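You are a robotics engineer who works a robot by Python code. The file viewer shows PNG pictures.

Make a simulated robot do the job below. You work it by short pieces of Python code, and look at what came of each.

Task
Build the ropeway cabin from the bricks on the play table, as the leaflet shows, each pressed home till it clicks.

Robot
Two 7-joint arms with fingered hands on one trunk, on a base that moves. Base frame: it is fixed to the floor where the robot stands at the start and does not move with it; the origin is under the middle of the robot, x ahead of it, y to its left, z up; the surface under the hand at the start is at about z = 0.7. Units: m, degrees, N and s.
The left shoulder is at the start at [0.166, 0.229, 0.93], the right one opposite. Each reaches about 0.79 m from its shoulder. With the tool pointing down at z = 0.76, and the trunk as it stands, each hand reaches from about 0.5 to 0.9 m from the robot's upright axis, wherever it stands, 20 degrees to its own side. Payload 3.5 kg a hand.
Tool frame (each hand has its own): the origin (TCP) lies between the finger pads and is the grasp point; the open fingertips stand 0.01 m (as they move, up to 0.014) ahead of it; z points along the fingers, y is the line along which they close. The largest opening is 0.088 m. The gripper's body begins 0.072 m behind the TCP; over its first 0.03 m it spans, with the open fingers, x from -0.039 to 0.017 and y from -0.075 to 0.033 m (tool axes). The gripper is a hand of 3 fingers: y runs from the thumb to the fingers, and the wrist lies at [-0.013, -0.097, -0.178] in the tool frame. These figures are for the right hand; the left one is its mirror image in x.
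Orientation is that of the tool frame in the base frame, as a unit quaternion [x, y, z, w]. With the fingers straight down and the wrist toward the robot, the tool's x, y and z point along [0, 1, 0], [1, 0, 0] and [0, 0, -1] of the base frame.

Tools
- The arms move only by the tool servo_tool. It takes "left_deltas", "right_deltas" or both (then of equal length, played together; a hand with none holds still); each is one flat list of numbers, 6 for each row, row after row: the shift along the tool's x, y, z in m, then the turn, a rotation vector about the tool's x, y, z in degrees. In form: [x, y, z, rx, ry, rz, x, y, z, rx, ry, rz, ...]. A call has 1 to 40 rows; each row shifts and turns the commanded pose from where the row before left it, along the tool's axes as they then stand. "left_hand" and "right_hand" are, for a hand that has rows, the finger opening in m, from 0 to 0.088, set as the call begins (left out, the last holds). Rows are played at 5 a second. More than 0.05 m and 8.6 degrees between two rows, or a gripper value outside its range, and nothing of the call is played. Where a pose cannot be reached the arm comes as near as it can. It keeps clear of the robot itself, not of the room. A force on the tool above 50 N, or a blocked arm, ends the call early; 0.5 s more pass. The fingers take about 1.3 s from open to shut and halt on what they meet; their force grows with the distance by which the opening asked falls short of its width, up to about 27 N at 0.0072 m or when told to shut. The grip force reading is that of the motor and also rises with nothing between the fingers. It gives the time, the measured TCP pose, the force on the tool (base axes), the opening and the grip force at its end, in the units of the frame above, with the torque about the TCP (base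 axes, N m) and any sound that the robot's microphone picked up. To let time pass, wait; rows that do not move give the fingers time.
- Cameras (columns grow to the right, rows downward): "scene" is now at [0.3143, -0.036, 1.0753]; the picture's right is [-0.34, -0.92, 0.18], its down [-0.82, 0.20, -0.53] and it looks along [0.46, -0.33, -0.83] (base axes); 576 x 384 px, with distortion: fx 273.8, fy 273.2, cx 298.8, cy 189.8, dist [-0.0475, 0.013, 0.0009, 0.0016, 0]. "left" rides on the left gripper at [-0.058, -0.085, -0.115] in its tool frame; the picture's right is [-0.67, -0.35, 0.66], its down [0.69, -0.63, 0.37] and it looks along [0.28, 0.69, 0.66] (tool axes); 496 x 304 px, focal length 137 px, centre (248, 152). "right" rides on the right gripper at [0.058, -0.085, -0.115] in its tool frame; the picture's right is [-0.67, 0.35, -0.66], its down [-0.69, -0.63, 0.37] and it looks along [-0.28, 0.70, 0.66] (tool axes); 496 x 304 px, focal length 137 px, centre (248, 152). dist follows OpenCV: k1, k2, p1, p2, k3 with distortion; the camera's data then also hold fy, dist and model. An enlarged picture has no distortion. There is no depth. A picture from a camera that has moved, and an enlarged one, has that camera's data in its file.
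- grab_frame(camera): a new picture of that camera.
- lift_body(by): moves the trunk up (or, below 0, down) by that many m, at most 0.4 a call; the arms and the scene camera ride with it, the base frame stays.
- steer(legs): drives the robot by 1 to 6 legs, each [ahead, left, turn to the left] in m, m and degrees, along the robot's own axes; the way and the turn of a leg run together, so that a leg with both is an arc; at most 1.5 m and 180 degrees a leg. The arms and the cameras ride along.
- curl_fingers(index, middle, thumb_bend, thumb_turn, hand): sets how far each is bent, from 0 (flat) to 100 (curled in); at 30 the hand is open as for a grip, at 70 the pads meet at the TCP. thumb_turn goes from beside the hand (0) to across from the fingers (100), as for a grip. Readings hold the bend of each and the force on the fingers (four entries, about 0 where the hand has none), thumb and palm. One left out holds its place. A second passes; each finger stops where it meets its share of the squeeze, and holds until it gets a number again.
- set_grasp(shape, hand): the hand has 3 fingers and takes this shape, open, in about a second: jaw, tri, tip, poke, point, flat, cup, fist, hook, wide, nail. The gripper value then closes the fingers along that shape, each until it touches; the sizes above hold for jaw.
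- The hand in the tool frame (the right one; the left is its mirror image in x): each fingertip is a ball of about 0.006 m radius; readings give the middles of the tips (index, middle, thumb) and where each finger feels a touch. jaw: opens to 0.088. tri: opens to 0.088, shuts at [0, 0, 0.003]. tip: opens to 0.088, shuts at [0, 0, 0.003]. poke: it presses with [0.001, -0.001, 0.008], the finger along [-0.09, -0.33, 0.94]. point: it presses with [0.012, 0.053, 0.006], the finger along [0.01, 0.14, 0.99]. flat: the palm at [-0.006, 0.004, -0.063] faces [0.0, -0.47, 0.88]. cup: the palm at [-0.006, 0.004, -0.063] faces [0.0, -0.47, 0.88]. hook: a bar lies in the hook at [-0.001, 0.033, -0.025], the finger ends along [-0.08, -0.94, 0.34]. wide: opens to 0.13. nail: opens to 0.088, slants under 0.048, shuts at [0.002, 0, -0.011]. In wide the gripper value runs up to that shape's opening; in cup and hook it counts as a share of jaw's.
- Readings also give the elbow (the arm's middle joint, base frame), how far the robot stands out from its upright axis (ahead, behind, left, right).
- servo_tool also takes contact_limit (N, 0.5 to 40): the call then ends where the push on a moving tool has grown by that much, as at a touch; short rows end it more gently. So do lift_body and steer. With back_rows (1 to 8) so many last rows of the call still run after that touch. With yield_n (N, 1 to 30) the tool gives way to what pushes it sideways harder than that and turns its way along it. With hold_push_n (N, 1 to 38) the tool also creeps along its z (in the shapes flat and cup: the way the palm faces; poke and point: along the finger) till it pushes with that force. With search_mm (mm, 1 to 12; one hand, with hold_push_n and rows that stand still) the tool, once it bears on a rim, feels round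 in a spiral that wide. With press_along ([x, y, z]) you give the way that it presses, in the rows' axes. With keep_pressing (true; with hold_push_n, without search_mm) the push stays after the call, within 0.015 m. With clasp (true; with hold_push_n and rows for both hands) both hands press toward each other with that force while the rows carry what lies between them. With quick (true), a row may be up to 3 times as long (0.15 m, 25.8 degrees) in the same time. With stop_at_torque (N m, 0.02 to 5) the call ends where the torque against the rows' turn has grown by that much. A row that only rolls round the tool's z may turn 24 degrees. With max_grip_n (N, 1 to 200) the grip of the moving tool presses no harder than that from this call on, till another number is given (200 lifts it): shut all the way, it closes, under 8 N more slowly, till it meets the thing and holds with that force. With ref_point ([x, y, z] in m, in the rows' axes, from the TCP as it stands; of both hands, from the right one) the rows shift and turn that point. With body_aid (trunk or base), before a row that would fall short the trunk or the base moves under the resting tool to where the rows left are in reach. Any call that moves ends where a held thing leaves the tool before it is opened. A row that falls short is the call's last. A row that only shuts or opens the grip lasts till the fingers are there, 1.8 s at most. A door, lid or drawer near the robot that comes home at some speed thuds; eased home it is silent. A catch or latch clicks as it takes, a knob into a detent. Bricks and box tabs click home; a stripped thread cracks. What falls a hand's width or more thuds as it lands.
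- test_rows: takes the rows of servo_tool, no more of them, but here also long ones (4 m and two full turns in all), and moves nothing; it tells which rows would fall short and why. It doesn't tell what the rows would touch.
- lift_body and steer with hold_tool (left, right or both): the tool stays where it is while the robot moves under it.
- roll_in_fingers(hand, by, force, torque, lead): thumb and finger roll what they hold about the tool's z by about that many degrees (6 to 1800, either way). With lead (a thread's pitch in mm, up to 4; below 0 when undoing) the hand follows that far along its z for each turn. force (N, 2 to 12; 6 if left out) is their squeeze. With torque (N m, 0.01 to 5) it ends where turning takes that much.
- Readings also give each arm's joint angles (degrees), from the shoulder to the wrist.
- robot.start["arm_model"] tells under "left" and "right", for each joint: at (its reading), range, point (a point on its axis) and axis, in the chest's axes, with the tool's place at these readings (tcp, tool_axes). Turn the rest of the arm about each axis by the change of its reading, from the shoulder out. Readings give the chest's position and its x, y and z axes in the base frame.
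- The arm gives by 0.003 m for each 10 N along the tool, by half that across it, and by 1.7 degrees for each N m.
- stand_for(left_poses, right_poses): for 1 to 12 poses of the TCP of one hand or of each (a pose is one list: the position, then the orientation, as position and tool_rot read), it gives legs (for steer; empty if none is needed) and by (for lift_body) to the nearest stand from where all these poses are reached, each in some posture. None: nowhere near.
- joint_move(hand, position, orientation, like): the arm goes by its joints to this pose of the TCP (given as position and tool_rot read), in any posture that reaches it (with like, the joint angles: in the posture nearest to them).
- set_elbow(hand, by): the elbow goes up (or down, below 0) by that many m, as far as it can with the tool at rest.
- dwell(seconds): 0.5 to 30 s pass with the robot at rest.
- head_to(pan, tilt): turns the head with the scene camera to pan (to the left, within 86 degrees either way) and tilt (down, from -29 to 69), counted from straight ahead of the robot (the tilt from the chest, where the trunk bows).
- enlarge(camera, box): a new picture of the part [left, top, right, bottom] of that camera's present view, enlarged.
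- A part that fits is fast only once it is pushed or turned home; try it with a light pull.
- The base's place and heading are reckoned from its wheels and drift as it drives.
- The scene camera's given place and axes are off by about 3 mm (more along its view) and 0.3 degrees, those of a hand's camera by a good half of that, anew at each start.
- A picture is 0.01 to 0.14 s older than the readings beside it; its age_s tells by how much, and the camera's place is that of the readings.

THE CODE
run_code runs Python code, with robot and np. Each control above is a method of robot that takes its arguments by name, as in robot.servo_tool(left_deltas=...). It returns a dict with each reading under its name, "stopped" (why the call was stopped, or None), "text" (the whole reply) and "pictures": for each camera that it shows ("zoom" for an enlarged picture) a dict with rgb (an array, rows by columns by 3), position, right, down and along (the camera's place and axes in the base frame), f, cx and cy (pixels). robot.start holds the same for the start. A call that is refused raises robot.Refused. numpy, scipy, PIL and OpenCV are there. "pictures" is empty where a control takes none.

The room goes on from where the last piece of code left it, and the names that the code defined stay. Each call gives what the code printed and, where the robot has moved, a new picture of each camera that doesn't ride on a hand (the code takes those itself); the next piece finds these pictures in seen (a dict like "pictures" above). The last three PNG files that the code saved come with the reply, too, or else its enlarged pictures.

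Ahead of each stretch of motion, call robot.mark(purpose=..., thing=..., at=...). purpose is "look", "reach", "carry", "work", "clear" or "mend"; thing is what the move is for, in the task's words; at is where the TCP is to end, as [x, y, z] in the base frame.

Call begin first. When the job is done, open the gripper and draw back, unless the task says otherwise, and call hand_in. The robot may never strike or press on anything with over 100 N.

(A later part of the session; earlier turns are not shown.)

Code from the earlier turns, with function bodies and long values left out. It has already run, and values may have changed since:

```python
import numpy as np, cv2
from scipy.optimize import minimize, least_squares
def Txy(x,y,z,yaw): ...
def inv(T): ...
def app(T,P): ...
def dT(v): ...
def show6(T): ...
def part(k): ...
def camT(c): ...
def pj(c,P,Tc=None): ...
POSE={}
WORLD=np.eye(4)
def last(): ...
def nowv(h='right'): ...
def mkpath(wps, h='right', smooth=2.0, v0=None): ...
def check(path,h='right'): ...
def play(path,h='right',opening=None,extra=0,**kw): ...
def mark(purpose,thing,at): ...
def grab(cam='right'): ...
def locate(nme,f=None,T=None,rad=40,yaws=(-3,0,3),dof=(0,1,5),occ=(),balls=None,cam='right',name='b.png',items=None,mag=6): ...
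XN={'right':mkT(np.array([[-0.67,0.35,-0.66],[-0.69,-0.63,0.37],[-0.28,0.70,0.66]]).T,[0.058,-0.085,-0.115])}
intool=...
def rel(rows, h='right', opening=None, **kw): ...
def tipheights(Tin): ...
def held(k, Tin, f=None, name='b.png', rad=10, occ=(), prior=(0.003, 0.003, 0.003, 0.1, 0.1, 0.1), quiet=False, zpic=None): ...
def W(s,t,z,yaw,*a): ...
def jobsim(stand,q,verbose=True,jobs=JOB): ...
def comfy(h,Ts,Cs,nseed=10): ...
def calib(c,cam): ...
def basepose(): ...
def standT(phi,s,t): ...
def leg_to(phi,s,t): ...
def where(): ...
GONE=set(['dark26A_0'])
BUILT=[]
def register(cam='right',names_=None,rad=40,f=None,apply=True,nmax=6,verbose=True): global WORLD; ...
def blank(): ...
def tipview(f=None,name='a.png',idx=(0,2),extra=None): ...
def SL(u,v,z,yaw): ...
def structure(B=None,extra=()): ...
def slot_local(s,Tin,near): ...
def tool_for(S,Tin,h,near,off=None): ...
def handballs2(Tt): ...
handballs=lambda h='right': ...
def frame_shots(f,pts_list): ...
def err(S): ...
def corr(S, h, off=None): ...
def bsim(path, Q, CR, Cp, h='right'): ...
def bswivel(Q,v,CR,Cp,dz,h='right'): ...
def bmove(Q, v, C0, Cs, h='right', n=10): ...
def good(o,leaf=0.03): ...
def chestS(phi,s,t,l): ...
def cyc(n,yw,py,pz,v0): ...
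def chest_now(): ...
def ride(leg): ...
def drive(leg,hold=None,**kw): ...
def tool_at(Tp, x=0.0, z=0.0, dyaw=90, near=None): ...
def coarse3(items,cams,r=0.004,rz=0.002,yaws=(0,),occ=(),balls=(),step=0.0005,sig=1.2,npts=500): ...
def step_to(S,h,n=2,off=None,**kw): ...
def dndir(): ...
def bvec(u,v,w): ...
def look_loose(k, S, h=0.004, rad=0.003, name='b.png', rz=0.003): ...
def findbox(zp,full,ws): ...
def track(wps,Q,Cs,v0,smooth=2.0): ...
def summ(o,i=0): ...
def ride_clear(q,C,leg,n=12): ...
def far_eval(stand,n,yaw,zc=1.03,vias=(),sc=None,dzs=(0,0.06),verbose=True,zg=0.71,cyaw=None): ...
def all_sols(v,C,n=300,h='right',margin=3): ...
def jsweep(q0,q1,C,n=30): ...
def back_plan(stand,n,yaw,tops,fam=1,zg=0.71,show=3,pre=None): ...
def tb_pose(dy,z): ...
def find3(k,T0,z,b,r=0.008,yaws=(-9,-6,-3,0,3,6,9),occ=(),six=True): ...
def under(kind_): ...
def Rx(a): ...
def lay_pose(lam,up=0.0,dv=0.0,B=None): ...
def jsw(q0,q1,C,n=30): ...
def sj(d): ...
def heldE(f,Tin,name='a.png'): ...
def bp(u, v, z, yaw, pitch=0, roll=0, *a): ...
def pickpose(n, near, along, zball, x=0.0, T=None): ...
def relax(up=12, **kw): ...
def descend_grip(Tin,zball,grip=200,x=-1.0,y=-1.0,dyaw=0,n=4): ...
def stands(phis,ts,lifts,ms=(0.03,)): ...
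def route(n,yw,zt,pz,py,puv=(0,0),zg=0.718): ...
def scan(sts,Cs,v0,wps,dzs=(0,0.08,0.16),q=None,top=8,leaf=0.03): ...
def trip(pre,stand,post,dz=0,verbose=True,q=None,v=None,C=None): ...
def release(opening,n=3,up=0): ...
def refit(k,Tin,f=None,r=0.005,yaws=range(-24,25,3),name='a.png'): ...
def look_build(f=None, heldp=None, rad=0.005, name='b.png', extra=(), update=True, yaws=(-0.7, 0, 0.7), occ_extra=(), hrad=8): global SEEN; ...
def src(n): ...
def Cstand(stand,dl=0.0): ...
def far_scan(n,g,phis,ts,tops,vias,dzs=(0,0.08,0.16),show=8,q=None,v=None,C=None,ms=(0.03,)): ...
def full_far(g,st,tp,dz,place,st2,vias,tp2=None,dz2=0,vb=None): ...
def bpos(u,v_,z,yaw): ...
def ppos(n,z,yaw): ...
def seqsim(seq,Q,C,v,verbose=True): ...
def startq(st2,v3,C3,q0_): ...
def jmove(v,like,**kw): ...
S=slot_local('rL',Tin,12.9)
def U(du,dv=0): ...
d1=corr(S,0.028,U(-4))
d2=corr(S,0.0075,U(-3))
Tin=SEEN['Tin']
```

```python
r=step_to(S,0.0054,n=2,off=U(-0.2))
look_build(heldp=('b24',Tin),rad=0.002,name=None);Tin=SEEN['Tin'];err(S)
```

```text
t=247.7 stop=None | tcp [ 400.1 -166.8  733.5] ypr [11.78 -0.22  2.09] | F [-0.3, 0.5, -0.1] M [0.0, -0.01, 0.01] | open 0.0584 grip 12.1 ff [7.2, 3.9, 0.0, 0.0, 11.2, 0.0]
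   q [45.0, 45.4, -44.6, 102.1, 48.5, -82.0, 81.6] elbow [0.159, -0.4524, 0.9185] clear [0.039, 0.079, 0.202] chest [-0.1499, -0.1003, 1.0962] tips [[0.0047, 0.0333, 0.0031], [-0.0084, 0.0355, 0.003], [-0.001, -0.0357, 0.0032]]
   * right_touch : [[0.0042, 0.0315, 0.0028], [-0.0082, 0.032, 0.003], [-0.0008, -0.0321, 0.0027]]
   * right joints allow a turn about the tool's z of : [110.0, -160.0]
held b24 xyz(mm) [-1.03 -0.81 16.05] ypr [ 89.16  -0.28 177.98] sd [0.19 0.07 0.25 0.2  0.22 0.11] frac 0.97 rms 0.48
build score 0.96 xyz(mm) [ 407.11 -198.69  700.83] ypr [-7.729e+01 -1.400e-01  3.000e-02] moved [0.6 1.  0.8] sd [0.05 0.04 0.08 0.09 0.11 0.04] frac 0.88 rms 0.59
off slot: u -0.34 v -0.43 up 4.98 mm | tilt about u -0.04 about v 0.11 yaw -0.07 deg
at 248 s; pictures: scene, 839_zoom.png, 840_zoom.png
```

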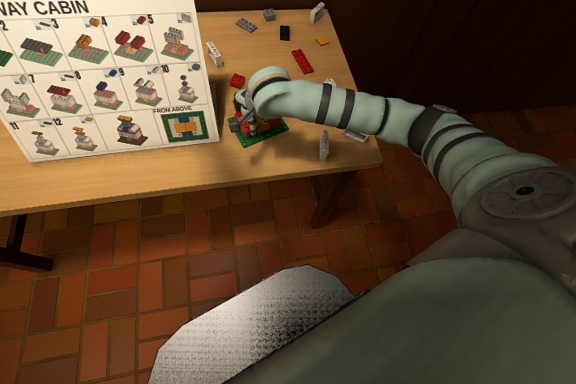

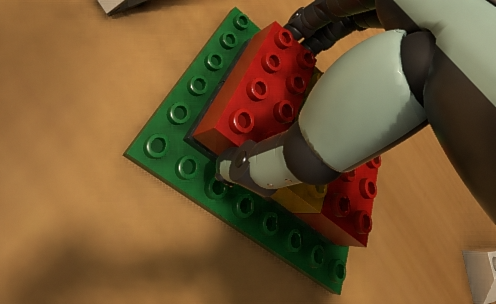

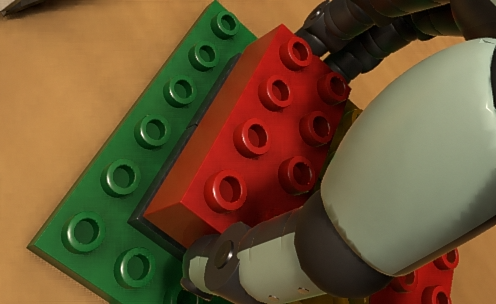

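```python
mark('work','second red 2x4 brick',nowv()[:3]-[0,0,0.006])
d=corr(S,0.0045);dn=np.r_[dndir(),0,0,0]
r=rel([d,dn*2.5,dn*2.5])
print(r['text'][:0])
if r['stopped'] is None:
    r=rel([dn*2.5]*4,opening=0.0,max_grip_n=26)
```

```text
t=248.5 stop=None | tcp [ 400.7 -167.4  730.9] ypr [11.78 -0.21  1.93] | F [2.4, 0.6, 6.5] M [0.01, -0.06, 0.02] | open 0.0581 grip 11.7 ff [8.5, 4.2, 0.0, 0.0, 10.8, 0.1]
   q [44.7, 45.3, -44.6, 101.7, 47.8, -81.1, 81.1] elbow [0.1583, -0.4531, 0.9173] clear [0.04, 0.077, 0.202] chest [-0.1495, -0.0997, 1.0968] tips [[0.005, 0.035, 0.0021], [-0.0084, 0.0355, 0.003], [0.0006, -0.0351, 0.0029]]
   * right_touch : [[0.0051, 0.0317, 0.0028], [-0.0084, 0.0321, 0.003], [0.0003, -0.0315, 0.0034]]
   * right joints allow a turn about the tool's z of : [110.0, -150.0]

t=249.6 stop=None | tcp [ 401.5 -167.7  726. ] ypr [11.78 -0.3   2.01] | F [-0.7, -0.5, 18.4] M [-0.03, 0.0, -0.01] | open 0.0526 grip 26.4 ff [16.8, 8.9, 0.0, 0.0, 26.4, 0.1]
   q [44.6, 44.8, -44.8, 100.4, 46.9, -79.9, 80.5] elbow [0.1571, -0.4462, 0.9139] clear [0.041, 0.072, 0.201] chest [-0.153, -0.1004, 1.0961] tips [[0.0045, 0.0333, 0.0028], [-0.009, 0.0329, 0.0029], [-0.0001, -0.036, 0.0024]]
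   * right_touch : [[0.0051, 0.0314, 0.0031], [-0.0099, 0.0311, 0.0032], [-0.0006, -0.0328, 0.0024]]
   * right joints allow a turn about the tool's z of : [120.0, -150.0]
   * heard : click
at 250 s; pictures: scene
```

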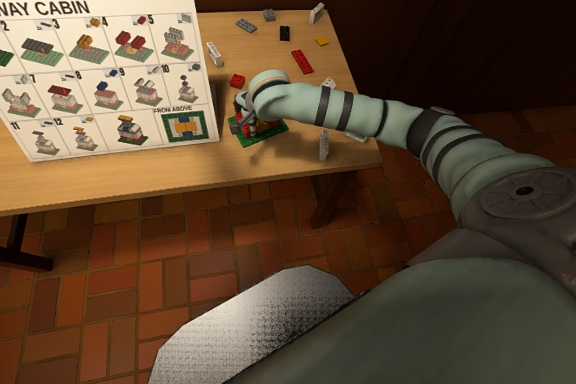

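```python
BUILT.append('rL');v=nowv();mark('clear','second red 2x4 brick',(v[0],v[1],0.75))
r=release(0.078,n=4,up=24)
look_build(rad=0.003)
p_=part('win');print({k:(v if np.size(v)<10 else np.shape(v)) for k,v in vars(p_).items() if not isinstance(v,list)}, {k:v for k,v in vars(p_).items() if isinstance(v,list) and len(v)<8})
```

```text
t=251.3 stop=None | tcp [ 401.6 -168.8  746.9] ypr [11.78 -0.13  2.02] | F [-0.4, -0.6, -0.5] M [0.0, 0.01, -0.02] | open 0.0761 grip 0.0 ff [0.0, 0.0, 0.0, 0.0, 0.0, 0.0]
   q [45.4, 46.3, -43.3, 103.9, 50.7, -84.2, 81.9] elbow [0.1638, -0.4553, 0.9215] clear [0.04, 0.093, 0.205] chest [-0.1494, -0.0999, 1.0955] tips [[0.0048, 0.045, 0.0026], [-0.0086, 0.0446, 0.0027], [-0.0003, -0.0458, 0.0018]]
   * right joints allow a turn about the tool's z of : [110.0, -280.0]
build score 0.96 xyz(mm) [ 406.47 -199.62  701.23] ypr [-77.6    0.14  -0.16] moved [-0.6 -0.9  1.2] sd [0.06 0.04 0.11 0.08 0.11 0.05] frac 0.91 rms 0.55
{'kind': 'win', 'a': 0.0319, 'b': 0.0079, 'h': 0.038400000000000004, 'studs': array([[-0.024,  0.   ],
       [-0.008,  0.   ],
       [ 0.008,  0.   ],
       [ 0.024,  0.   ]]), 'P': (592, 3), 'D': (592, 3), 'L': (592,)} {'planes': [(array([1., 0., 0.]), 0.0319), (array([-1.,  0.,  0.]), 0.0319), (array([ 0.,  0., -1.]), np.float64(0.0)), (array([ 0.,  1., -0.]), np.float64(0.0079)), (array([0., 0., 1.]), np.float64(0.038400000000000004)), (array([ 0., -1., -0.]), np.float64(0.0079))]}
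at 251 s; pictures: scene, b.png
```

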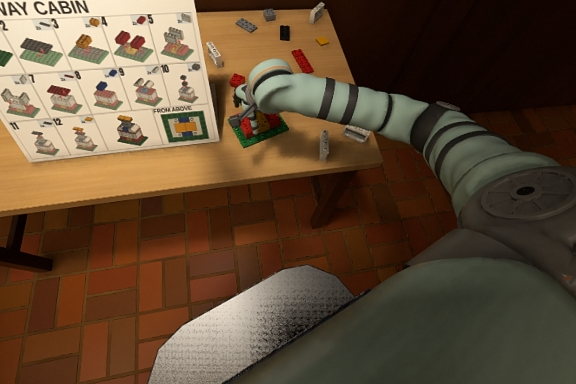

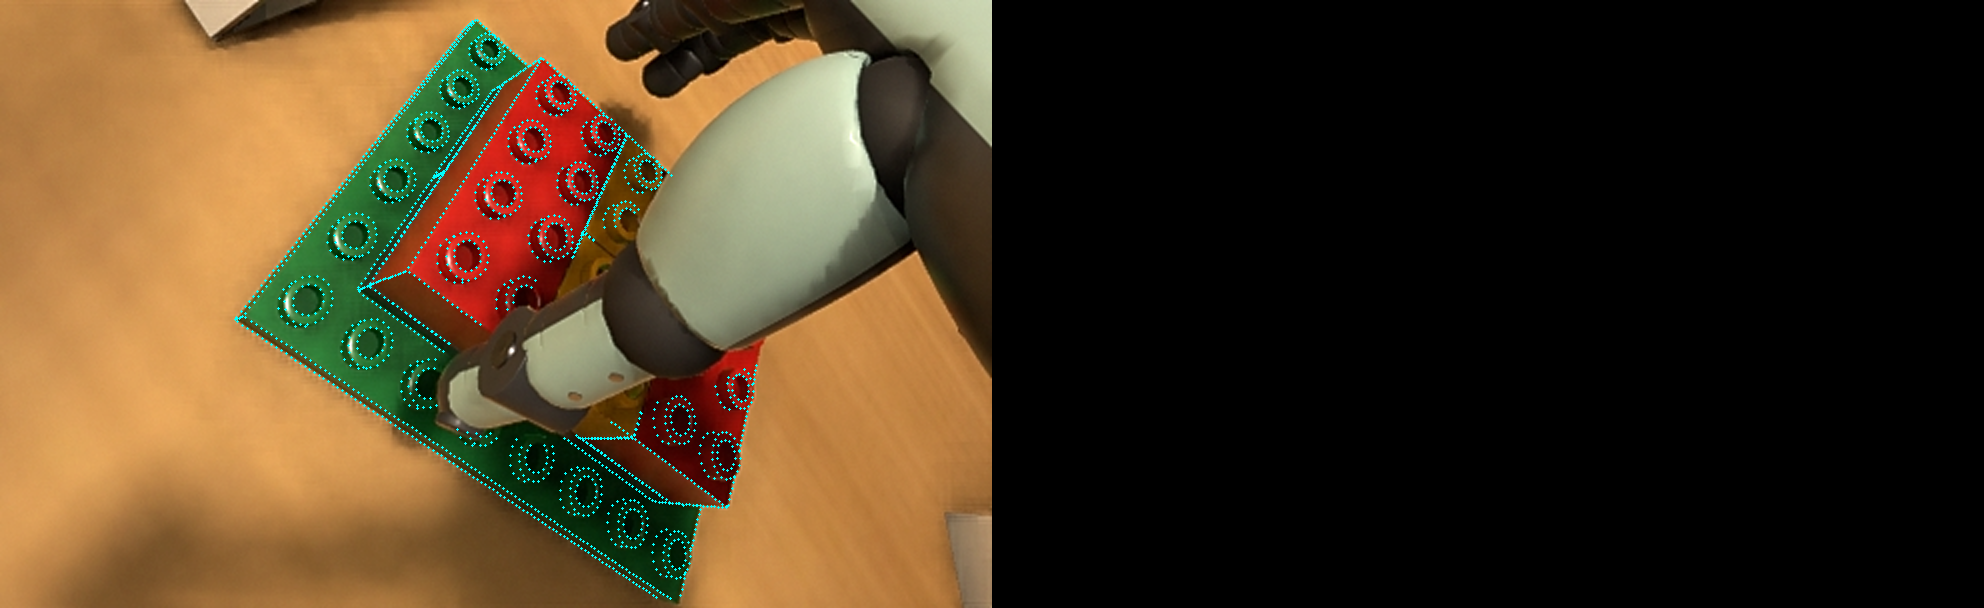

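```python
g=pickpose('win1',70,False,0.0354);print(g);hov=g.copy();hov[2]=0.763
mark('reach','first window',g[:3])
v=nowv();mid=(v[0]*0.7+g[0]*0.3,v[1]*0.7+g[1]*0.3,0.772,v[3]+15)
p=mkpath([mid,hov]);check(p);r=play(p,opening=0.040)
f=grab();T,z=locate('win1',f);Tin=intool(T,z);print(show6(Tin))
```

```text
[ 0.29359595 -0.33229916  0.7384     70.55413653  0.          0.        ]
sim: rows 10 ikerr 0.0002 leaf 0.044@0 table/wall 0.096 self 0.208 jointmargin 27(j4) q_end [ 25.  88. -40. 114. 112. -40. -31.] elbow [ 0.076 -0.597  1.062]
test: every row is in reach
t=253.8 stop=None | tcp [ 296.2 -331.5  764.5] ypr [ 7.071e+01 -4.000e-02 -2.300e-01] | F [0.7, -0.3, 0.1] M [-0.02, 0.0, 0.02] | open 0.0401 grip 0.1 ff [0.0, 0.1, 0.0, 0.0, 0.0, 0.0]
   q [25.3, 87.5, -39.1, 113.3, 111.7, -40.2, -30.2] elbow [0.0736, -0.5946, 1.0634] clear [0.206, 0.111, 0.261] chest [-0.1511, -0.101, 1.0949] tips [[0.005, 0.0253, 0.0035], [-0.0088, 0.0255, 0.0032], [-0.0002, -0.027, 0.0016]]
   * right joints allow a turn about the tool's z of : [10.0, -230.0]
win1 score 0.95 xyz(mm) [ 298.68 -334.76  700.  ] ypr [160.51   0.     0.  ] shift [ 4.4 -1.5  0. ] frac 0.92 rms 0.5 
   6dof xyz(mm) [ 298.93 -334.58  699.46] ypr [1.6046e+02 8.0000e-02 6.0000e-02] sd [0.19 0.21 0.47 0.14 0.2  0.18] 0.44
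xyz(mm) [-3.07 -2.34 65.12] ypr [   0.2     0.24 -179.82]
at 254 s; pictures: scene, b.png
```

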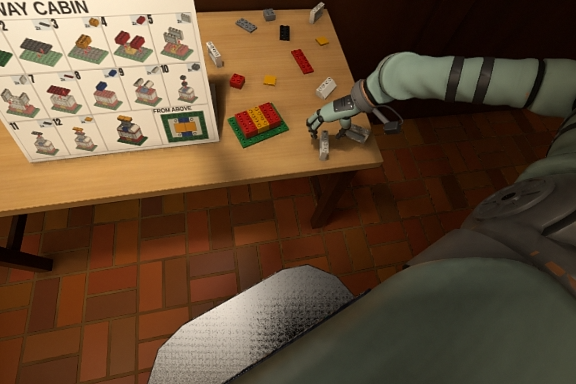

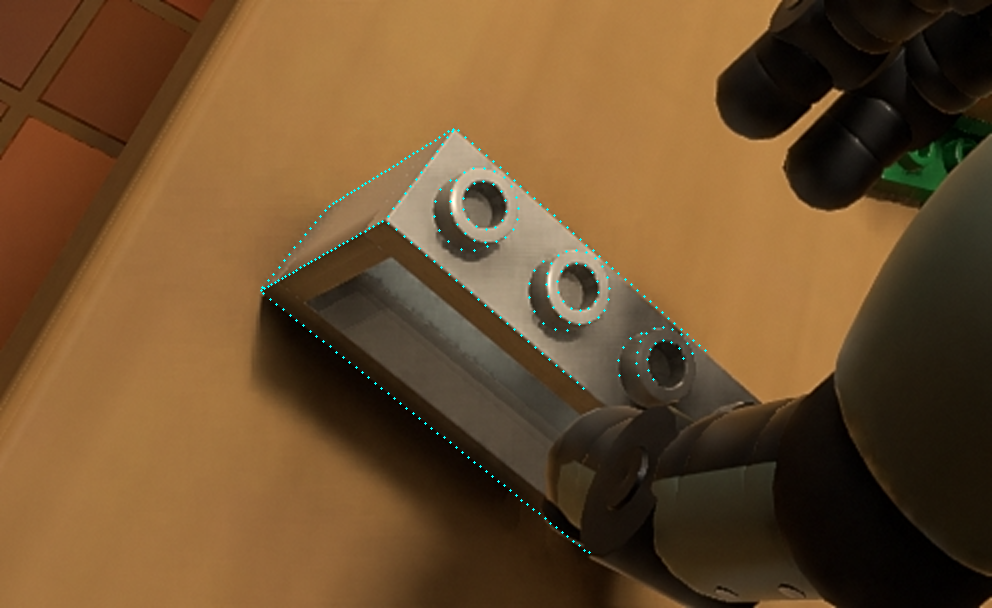

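```python
def backproj(z,uv,T,axis,val):
    # pixel (in the 2x overlay) onto the plane part[axis]=val
    def res(x):
        P=np.insert(x,axis,val);return (pj(z,app(T,P)[None])[0]+.5)*2-.5-np.array(uv)
    x=least_squares(res,np.zeros(2),x_scale=1e-3).x;return (np.insert(x,axis,val)*1000).round(1)
for s in (1,-1):
    print(s,[backproj(z,uv,T,1,s*0.0079) for uv in ((387,219),(263,290),(390,257),(306,302),(581,412))])
```

```text
1 [array([31.8,  7.9, 38.9]), array([31.7,  7.9,  0.9]), array([27.2,  7.9, 32.1]), array([27.1,  7.9,  6.6]), array([-4.9,  7.9, 33.1])]
-1 [array([25.6, -7.9,  8.7]), array([ 25.4,  -7.9, -37.4]), array([20. , -7.9,  0.5]), array([ 19.8,  -7.9, -30.4]), array([-19. ,  -7.9,   1.8])]
at 254 s; pictures: none, as the robot has not moved
```

```python
Tin=descend_grip(Tin,35.4,grip=10,y=-0.8)
Tin,z=held('win',Tin)
```

```text
t=254.7 stop=None | tcp [ 294.7 -335.   736.9] ypr [ 7.06e+01 -4.00e-02 -2.30e-01] | F [-0.1, -0.5, 0.1] M [-0.02, -0.01, 0.01] | open 0.0401 grip 0.1 ff [0.0, 0.2, 0.0, 0.0, 0.1, 0.0]
   q [24.2, 83.6, -40.3, 110.1, 109.6, -39.3, -32.7] elbow [0.0774, -0.594, 1.0435] clear [0.205, 0.083, 0.259] chest [-0.1513, -0.1011, 1.0949] tips [[0.005, 0.0253, 0.0035], [-0.0088, 0.0255, 0.0032], [-0.0002, -0.027, 0.0016]]
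   * right joints allow a turn about the tool's z of : [10.0, -220.0]
t=256.8 stop=None | tcp [ 294.7 -335.   737. ] ypr [ 7.06e+01 -4.00e-02 -2.30e-01] | F [-0.3, 0.6, 0.2] M [-0.01, 0.0, -0.02] | open 0.0108 grip 10.5 ff [5.5, 4.2, 0.0, 0.1, 9.6, 0.1]
   q [24.2, 83.7, -40.3, 110.1, 109.5, -39.3, -32.7] elbow [0.0747, -0.5928, 1.0441] clear [0.205, 0.083, 0.259] chest [-0.1513, -0.1011, 1.0949] tips [[0.0047, 0.0098, 0.0027], [-0.0087, 0.0092, 0.0045], [0.0009, -0.0138, 0.0021]]
   * left_mean force : [-0.02, 0.12, 0.03]
   * right_mean force : [0.04, -0.09, -0.01]
   * right_touch : [[0.0065, 0.0056, 0.0025], [-0.0082, 0.0052, 0.0041], [-0.0007, -0.0095, 0.0019]]
   * right joints allow a turn about the tool's z of : [10.0, -220.0]
held win xyz(mm) [-2.08 -1.93 37.03] ypr [   5.      0.88 -179.99] sd [0.21 0.23 0.41 0.19 0.2  0.2 ] frac 0.92 rms 0.62
at 257 s; pictures: scene, b.png
```

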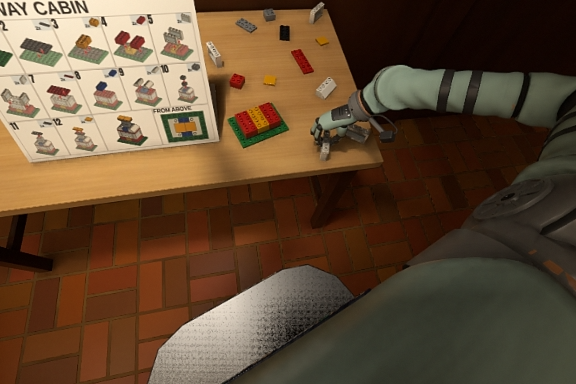

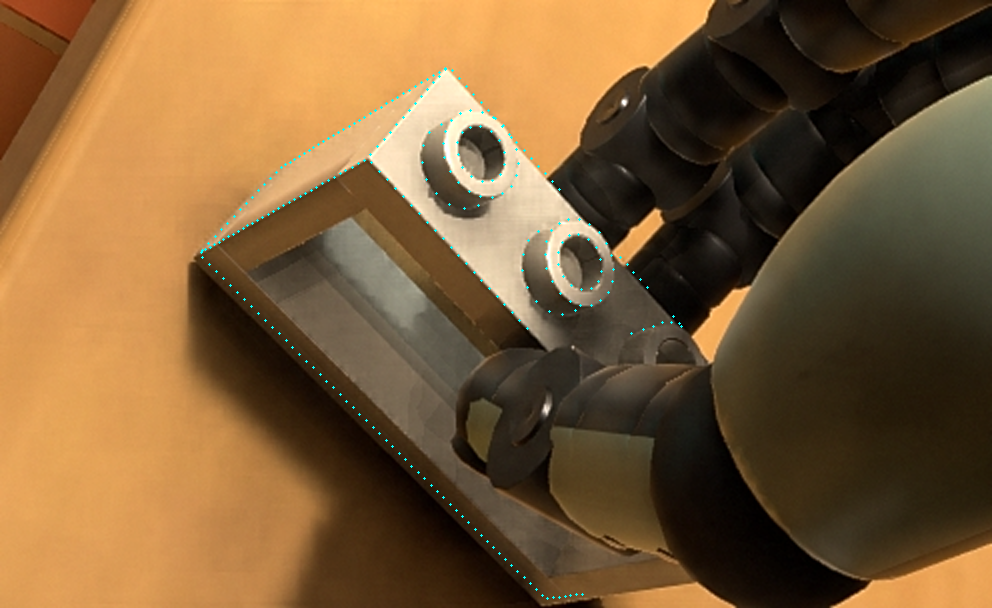

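```python
f=grab();Tin=refit('win',Tin,f,yaws=np.arange(-4,4.1,1));Tin,z=held('win',Tin,f,rad=0)
tp=np.array(last()['right_tips']) if 'right_tips' in last() else None
print([k for k in last() if 'right' in k])
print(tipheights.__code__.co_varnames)
```

```text
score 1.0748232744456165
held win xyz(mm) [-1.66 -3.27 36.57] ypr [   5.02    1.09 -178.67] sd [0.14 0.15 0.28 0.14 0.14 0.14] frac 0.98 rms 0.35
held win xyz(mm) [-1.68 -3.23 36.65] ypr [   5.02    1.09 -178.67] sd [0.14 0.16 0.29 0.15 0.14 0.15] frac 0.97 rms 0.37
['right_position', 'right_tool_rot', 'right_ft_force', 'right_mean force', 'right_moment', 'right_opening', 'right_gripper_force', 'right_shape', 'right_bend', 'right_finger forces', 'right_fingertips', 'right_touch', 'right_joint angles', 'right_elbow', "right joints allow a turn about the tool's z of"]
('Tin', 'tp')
at 257 s; pictures: a.png, b.png
```

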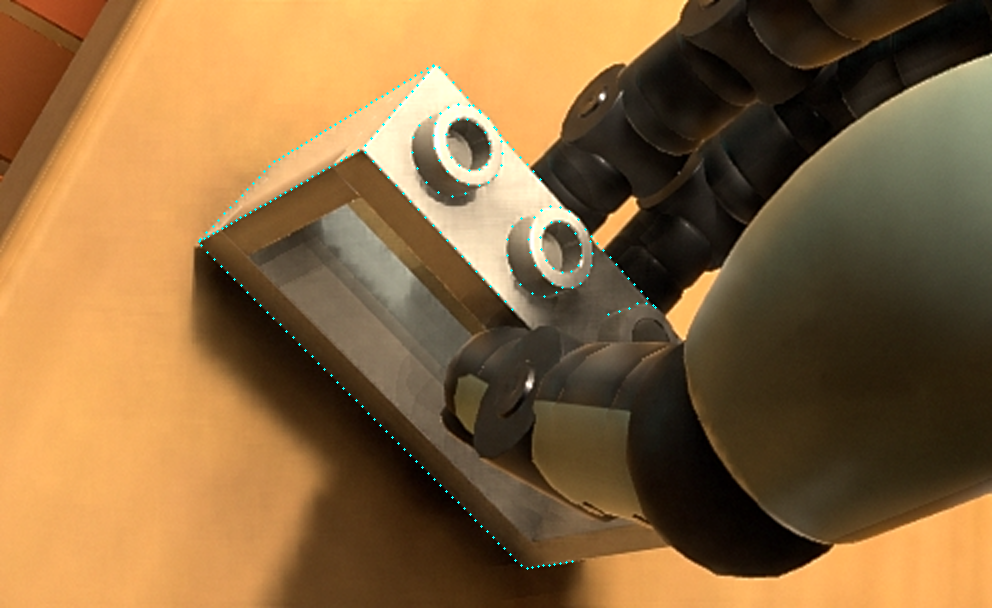

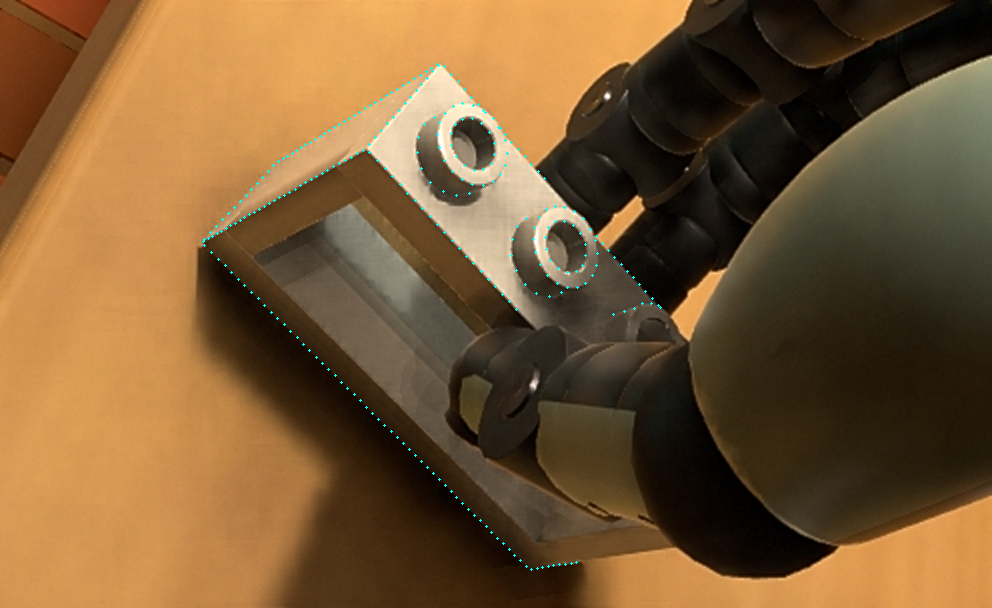

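```python
GONE.add('win1') if isinstance(GONE,set) else GONE.append('win1')
S=slot_local('wF',Tin,12.9);tgt=tool_for(S,Tin,0.014,12.9);print(tgt)
mark('carry','first window',tgt[:3])
v=nowv();up=(v[0],v[1],v[2]+0.035,v[3]);mid=tuple(0.5*(v[:2]+tgt[:2]))+(tgt[2]+0.015,0.5*(v[3]+tgt[3]))
p=mkpath([up,mid,tgt]);check(p);print(np.round(np.array(p)[:,:4],3))
r=play(p)
look_build(heldp=('win',Tin),rad=0.006);Tin=SEEN['Tin'];err(S)
```

```text
[ 0.43150016 -0.19139229  0.78266496 17.39571298 -1.22850191 -1.20527341]
sim: rows 10 ikerr 0.0002 leaf 0.055@9 table/wall 0.093 self 0.223 jointmargin 29(j4) q_end [ 54.  55. -49. 102.  58. -77.  74.] elbow [ 0.186 -0.474  0.97 ]
test: every row is in reach
[[ 0.295 -0.335  0.747 70.508]
 [ 0.301 -0.328  0.765 68.04 ]
 [ 0.316 -0.312  0.78  62.175]
 [ 0.336 -0.292  0.787 54.627]
 [ 0.355 -0.271  0.793 47.081]
 [ 0.375 -0.251  0.794 39.542]
 [ 0.394 -0.231  0.791 32.009]
 [ 0.413 -0.211  0.787 24.525]
 [ 0.427 -0.196  0.784 19.272]
 [ 0.432 -0.191  0.783 17.396]]
t=259.3 stop=None | tcp [ 432.1 -190.3  782.6] ypr [17.31 -1.45 -1.21] | F [-0.4, -0.3, -0.3] M [0.02, 0.0, 0.02] | open 0.0107 grip 10.3 ff [5.7, 4.0, 0.0, 0.0, 9.6, 0.0]
   q [52.8, 54.1, -47.3, 102.1, 57.3, -77.7, 73.7] elbow [0.1819, -0.4714, 0.9675] clear [0.054, 0.129, 0.222] chest [-0.1501, -0.1003, 1.0965] tips [[0.0049, 0.0097, 0.0031], [-0.0085, 0.0078, 0.0038], [0.0009, -0.0138, 0.0021]]
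   * right_touch : [[0.0052, 0.0062, 0.0037], [-0.0089, 0.005, 0.0041], [-0.0001, -0.0094, 0.002]]
   * right joints allow a turn about the tool's z of : [80.0, -140.0]
held win xyz(mm) [-1.09 -4.02 36.53] ypr [   4.98    2.12 -178.12] sd [0.21 0.05 0.27 0.12 0.17 0.17] frac 0.99 rms 0.54
build score 1.02 xyz(mm) [ 406.43 -200.1   700.81] ypr [-77.68   0.12  -0.16] moved [-0.  -0.5  0.8] sd [0.03 0.03 0.08 0.07 0.07 0.03] frac 0.93 rms 0.64
off slot: u -0.72 v 0.12 up 14.71 mm | tilt about u -0.10 about v 0.95 yaw 0.17 deg
at 259 s; pictures: scene, b.png
```

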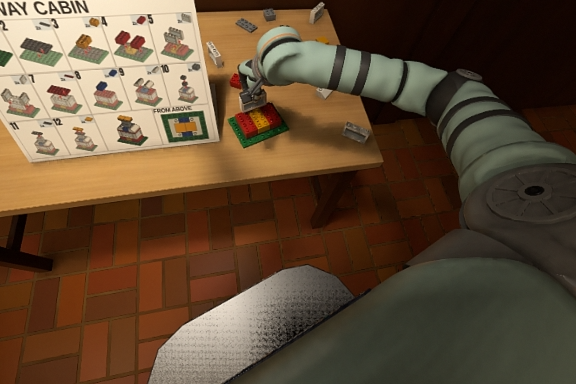

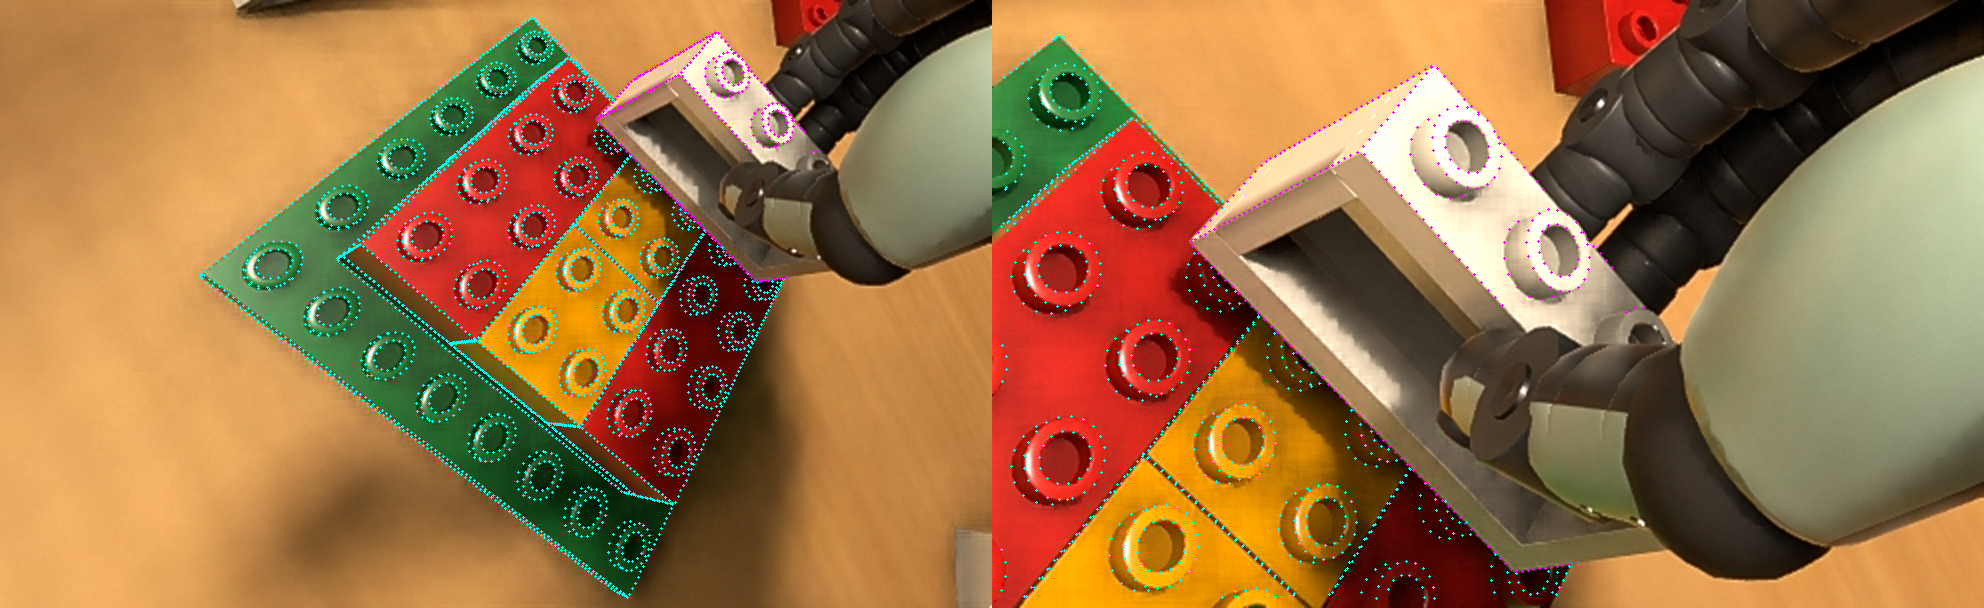

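```python
r=step_to(S,0.0052,n=2)
look_build(heldp=('win',Tin),rad=0.002);Tin=SEEN['Tin'];err(S)
```

```text
t=260.1 stop=None | tcp [ 431.9 -191.8  772.5] ypr [17.48 -1.21 -2.24] | F [-0.1, 0.9, 0.7] M [0.03, -0.02, 0.02] | open 0.0107 grip 9.8 ff [5.8, 3.9, 0.1, 0.0, 9.6, 0.1]
   q [52.4, 53.1, -48.1, 101.1, 55.6, -77.6, 73.5] elbow [0.1795, -0.4694, 0.9642] clear [0.056, 0.119, 0.22] chest [-0.15, -0.1003, 1.0964] tips [[0.0049, 0.0097, 0.0031], [-0.0085, 0.0078, 0.0038], [0.0009, -0.0138, 0.0021]]
   * right_touch : [[0.0052, 0.0056, 0.0032], [-0.0093, 0.0046, 0.0036], [0.0, -0.0102, 0.0012]]
   * right joints allow a turn about the tool's z of : [120.0, -140.0]
held win xyz(mm) [-1.08 -4.04 36.51] ypr [   5.01    2.11 -178.09] sd [0.2  0.05 0.26 0.12 0.17 0.16] frac 0.99 rms 0.57
build score 1.05 xyz(mm) [ 405.57 -199.28  700.39] ypr [-77.63   0.11  -0.26] moved [-0.9  0.8  0.4] sd [0.03 0.02 0.08 0.06 0.07 0.03] frac 0.93 rms 0.63
off slot: u 0.46 v 0.31 up 4.86 mm | tilt about u -0.16 about v -0.28 yaw 0.24 deg
at 260 s; pictures: scene, b.png
```

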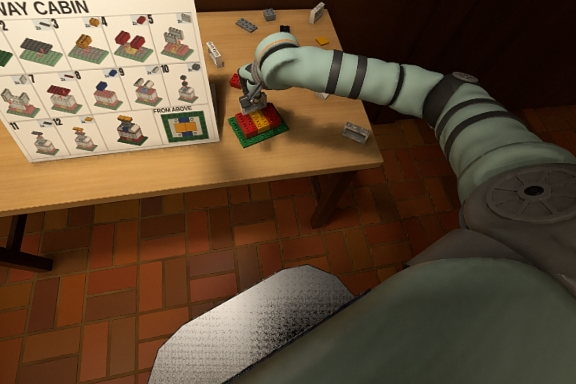

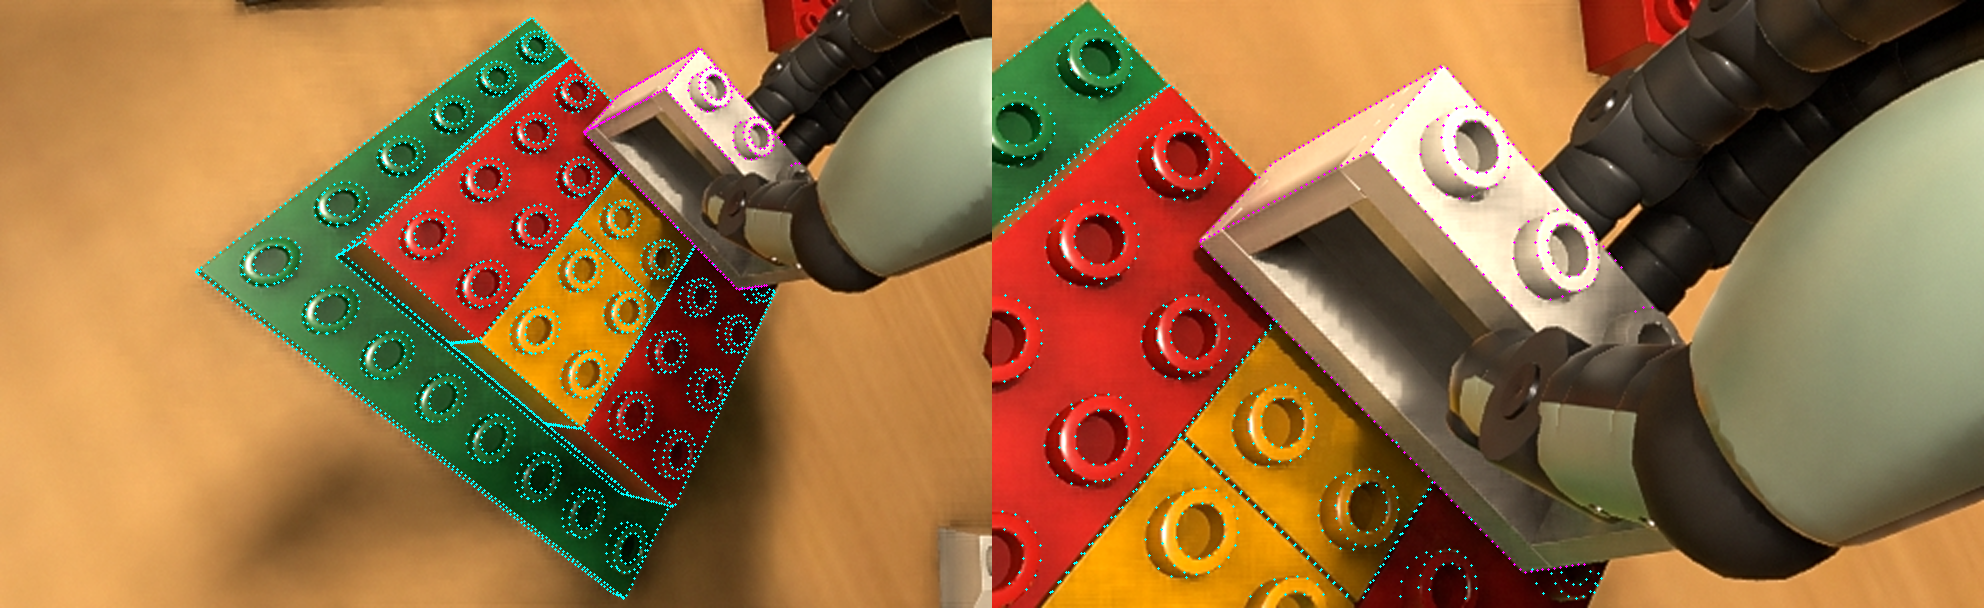

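```python
mark('work','first window',nowv()[:3]-[0,0,0.005])
d=corr(S,0.0044);dn=np.r_[dndir(),0,0,0]
r=rel([d,dn*2.5,dn*2.5])
if r['stopped'] is None and 'click' not in r['text']:
    r=rel([dn*2]*3,opening=0.0,max_grip_n=16)
```

```text
t=261.2 stop=None | tcp [ 430.6 -188.8  766.1] ypr [17.07 -1.45 -1.78] | F [0.6, -0.6, -0.5] M [-0.02, -0.01, 0.02] | open 0.0099 grip 10.2 ff [2.5, 1.3, 0.0, 0.0, 4.0, 0.0]
   q [51.7, 52.7, -48.1, 100.9, 54.4, -76.9, 74.1] elbow [0.1776, -0.4653, 0.962] clear [0.055, 0.112, 0.219] chest [-0.1498, -0.1003, 1.0963] tips [[0.0049, 0.0041, 0.0016], [-0.0086, 0.0041, 0.0018], [0.0006, -0.0064, 0.0008]]
   * right_touch : [[0.0042, -0.0002, 0.0], [-0.009, -0.0001, 0.0022], [0.0012, -0.0033, -0.0025]]
   * right joints allow a turn about the tool's z of : [120.0, -140.0]
t=262.2 stop=None | tcp [ 430.8 -189.2  762.3] ypr [17.07 -1.52 -1.87] | F [0.7, 1.2, 2.3] M [-0.07, -0.03, -0.02] | open 0.0044 grip 16.2 ff [8.2, 5.1, 0.1, 0.1, 13.5, 0.0]
   q [51.3, 52.3, -48.3, 100.4, 53.5, -76.3, 73.8] elbow [0.1787, -0.4676, 0.9569] clear [0.056, 0.109, 0.218] chest [-0.1505, -0.1002, 1.0965] tips [[0.0036, 0.004, 0.0013], [-0.0101, 0.0039, 0.0021], [0.0018, -0.0069, 0.0013]]
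   * right_touch : [[0.005, 0.0084, -0.0096], [-0.0103, -0.0005, 0.002], [-0.0001, -0.0049, -0.0041]]
   * right joints allow a turn about the tool's z of : [120.0, -140.0]
at 262 s; pictures: scene
```

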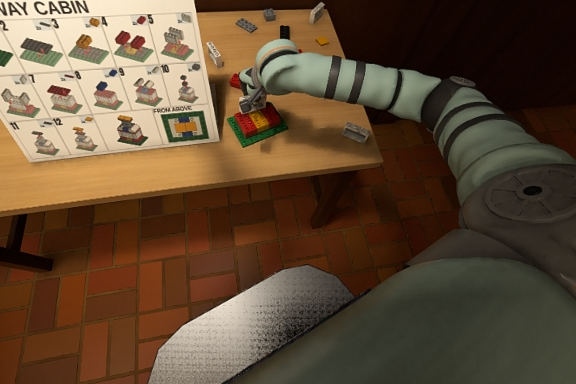

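```python
f=grab();Tw=inv(WORLD)@camT(f)@inv(XN['right'])
Tg=inv(Tw)@POSE['base']@S@Txy(0,0,0.003,0)
Tin=refit('win',Tg,f,r=0.003,yaws=np.arange(-4,4.1,1))
look_build(f,heldp=('win',Tin),rad=0.004,hrad=0);Tin=SEEN['Tin'];err(S)
```

```text
score 0.66617202762679
held win xyz(mm) [-1.3  -2.69 23.9 ] ypr [  7.76   3.27 179.31] sd [0.58 0.11 0.64 0.31 0.34 0.29] frac 0.57 rms 0.85
held win xyz(mm) [ 0.09 -1.46 25.6 ] ypr [  5.83   6.54 179.49] sd [0.41 0.08 0.46 0.19 0.28 0.19] frac 0.76 rms 0.66
build score 0.98 xyz(mm) [ 408.58 -197.59  700.24] ypr [-77.09   0.19  -0.12] moved [3.  1.7 0.2] sd [0.04 0.02 0.08 0.06 0.08 0.03] frac 0.91 rms 0.59
off slot: u -1.59 v -1.26 up 5.74 mm | tilt about u 2.55 about v 4.55 yaw -1.52 deg
at 262 s; pictures: a.png, b.png
```

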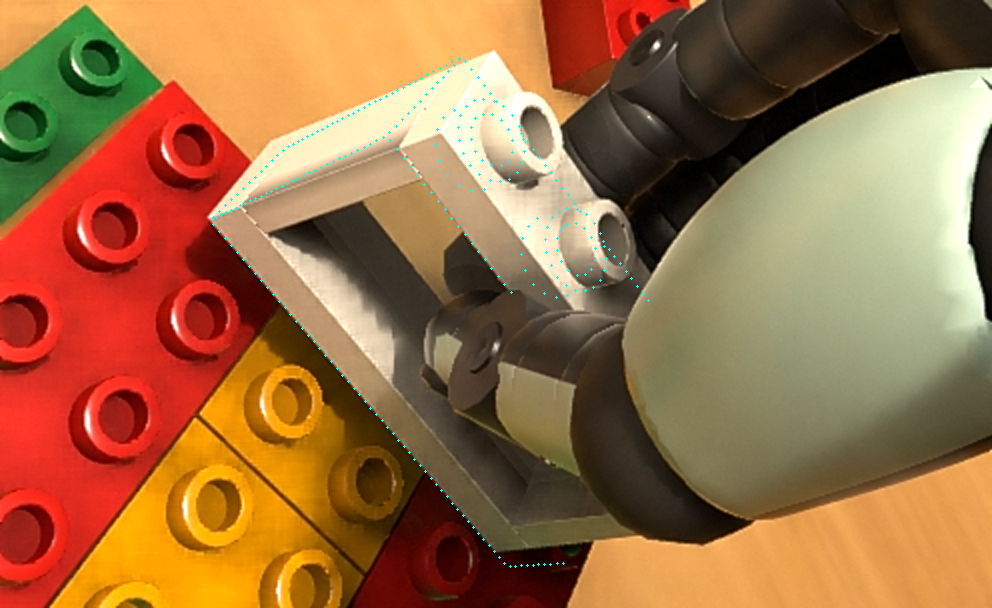

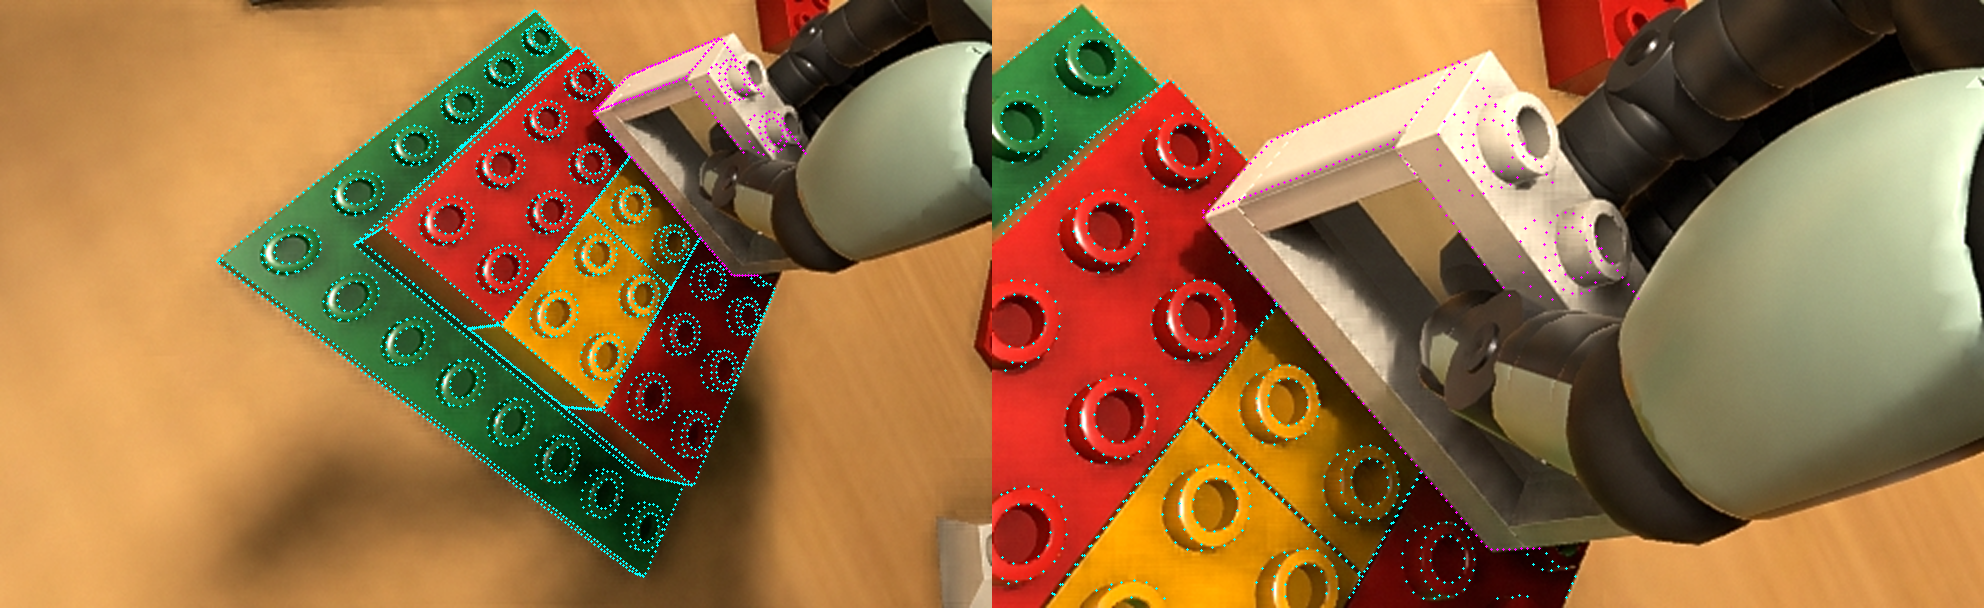

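```python
zh=SEEN['zs'][1];Tw=SEEN['Tw']
def pnp(z,T,pts,uvs):
    pts=np.array(pts)/1000;uvs=np.array(uvs,float)
    def res(x): return np.r_[((pj(z,app(T@dT(x),pts))+.5)*2-.5-uvs).ravel(),x[3:]*3]
    o=least_squares(res,np.zeros(6),x_scale=[1e-3]*3+[.02]*3);print('res',np.abs(o.fun).max().round(1));return T@dT(o.x)
print(show6(Tin))
# which local signs face the camera
cp=app(inv(Tw@Tin),zh['T'][:3,3]);print(cp)
sx,sy=np.sign(cp[0]),np.sign(cp[1])
T=pnp(zh,Tw@Tin,[(sx*31.9,sy*7.9,38.4),(sx*31.9,-sy*7.9,38.4),(sx*31.9,sy*7.9,0),(sx*31.9,-sy*7.9,0),(-sx*31.9,sy*7.9,0)],[(444,135),(499,52),(214,214),(276,141),(504,549)])
Tin=inv(Tw)@T;print(show6(Tin))
Tin,z=held('win',Tin,f,rad=0)
look_build(f,heldp=('win',Tin),rad=0.002,hrad=0);Tin=SEEN['Tin'];err(S)
print(app(inv(Tin),np.array(last()['right_fingertips']))*1000)
```

```text
xyz(mm) [ 0.09 -1.46 25.6 ] ypr [  5.83   6.54 179.49]
[0.06412389 0.08551758 0.13393365]
res 4.1
xyz(mm) [ 0.84 -3.26 22.53] ypr [   3.39    9.64 -174.6 ]
held win xyz(mm) [ 1.09 -3.88 22.29] ypr [   3.52    9.59 -173.65] sd [0.25 0.07 0.28 0.14 0.2  0.21] frac 0.98 rms 0.52
held win xyz(mm) [ 1.1  -3.88 22.29] ypr [   3.52    9.62 -173.67] sd [0.25 0.07 0.29 0.14 0.2  0.2 ] frac 0.98 rms 0.52
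build score 1.02 xyz(mm) [ 408.56 -197.58  700.28] ypr [-77.11   0.16  -0.14] moved [-0.   0.   0.3] sd [0.03 0.02 0.08 0.06 0.08 0.03] frac 0.92 rms 0.58
off slot: u -2.50 v -3.85 up 8.91 mm | tilt about u -4.46 about v 7.56 yaw 1.29 deg
[[ 6.4493637  -5.43870235 20.9233654 ]
 [-7.17223332 -6.01101618 22.49325441]
 [ 4.01765005  5.30981225 20.14477532]]
at 262 s; pictures: b.png
```

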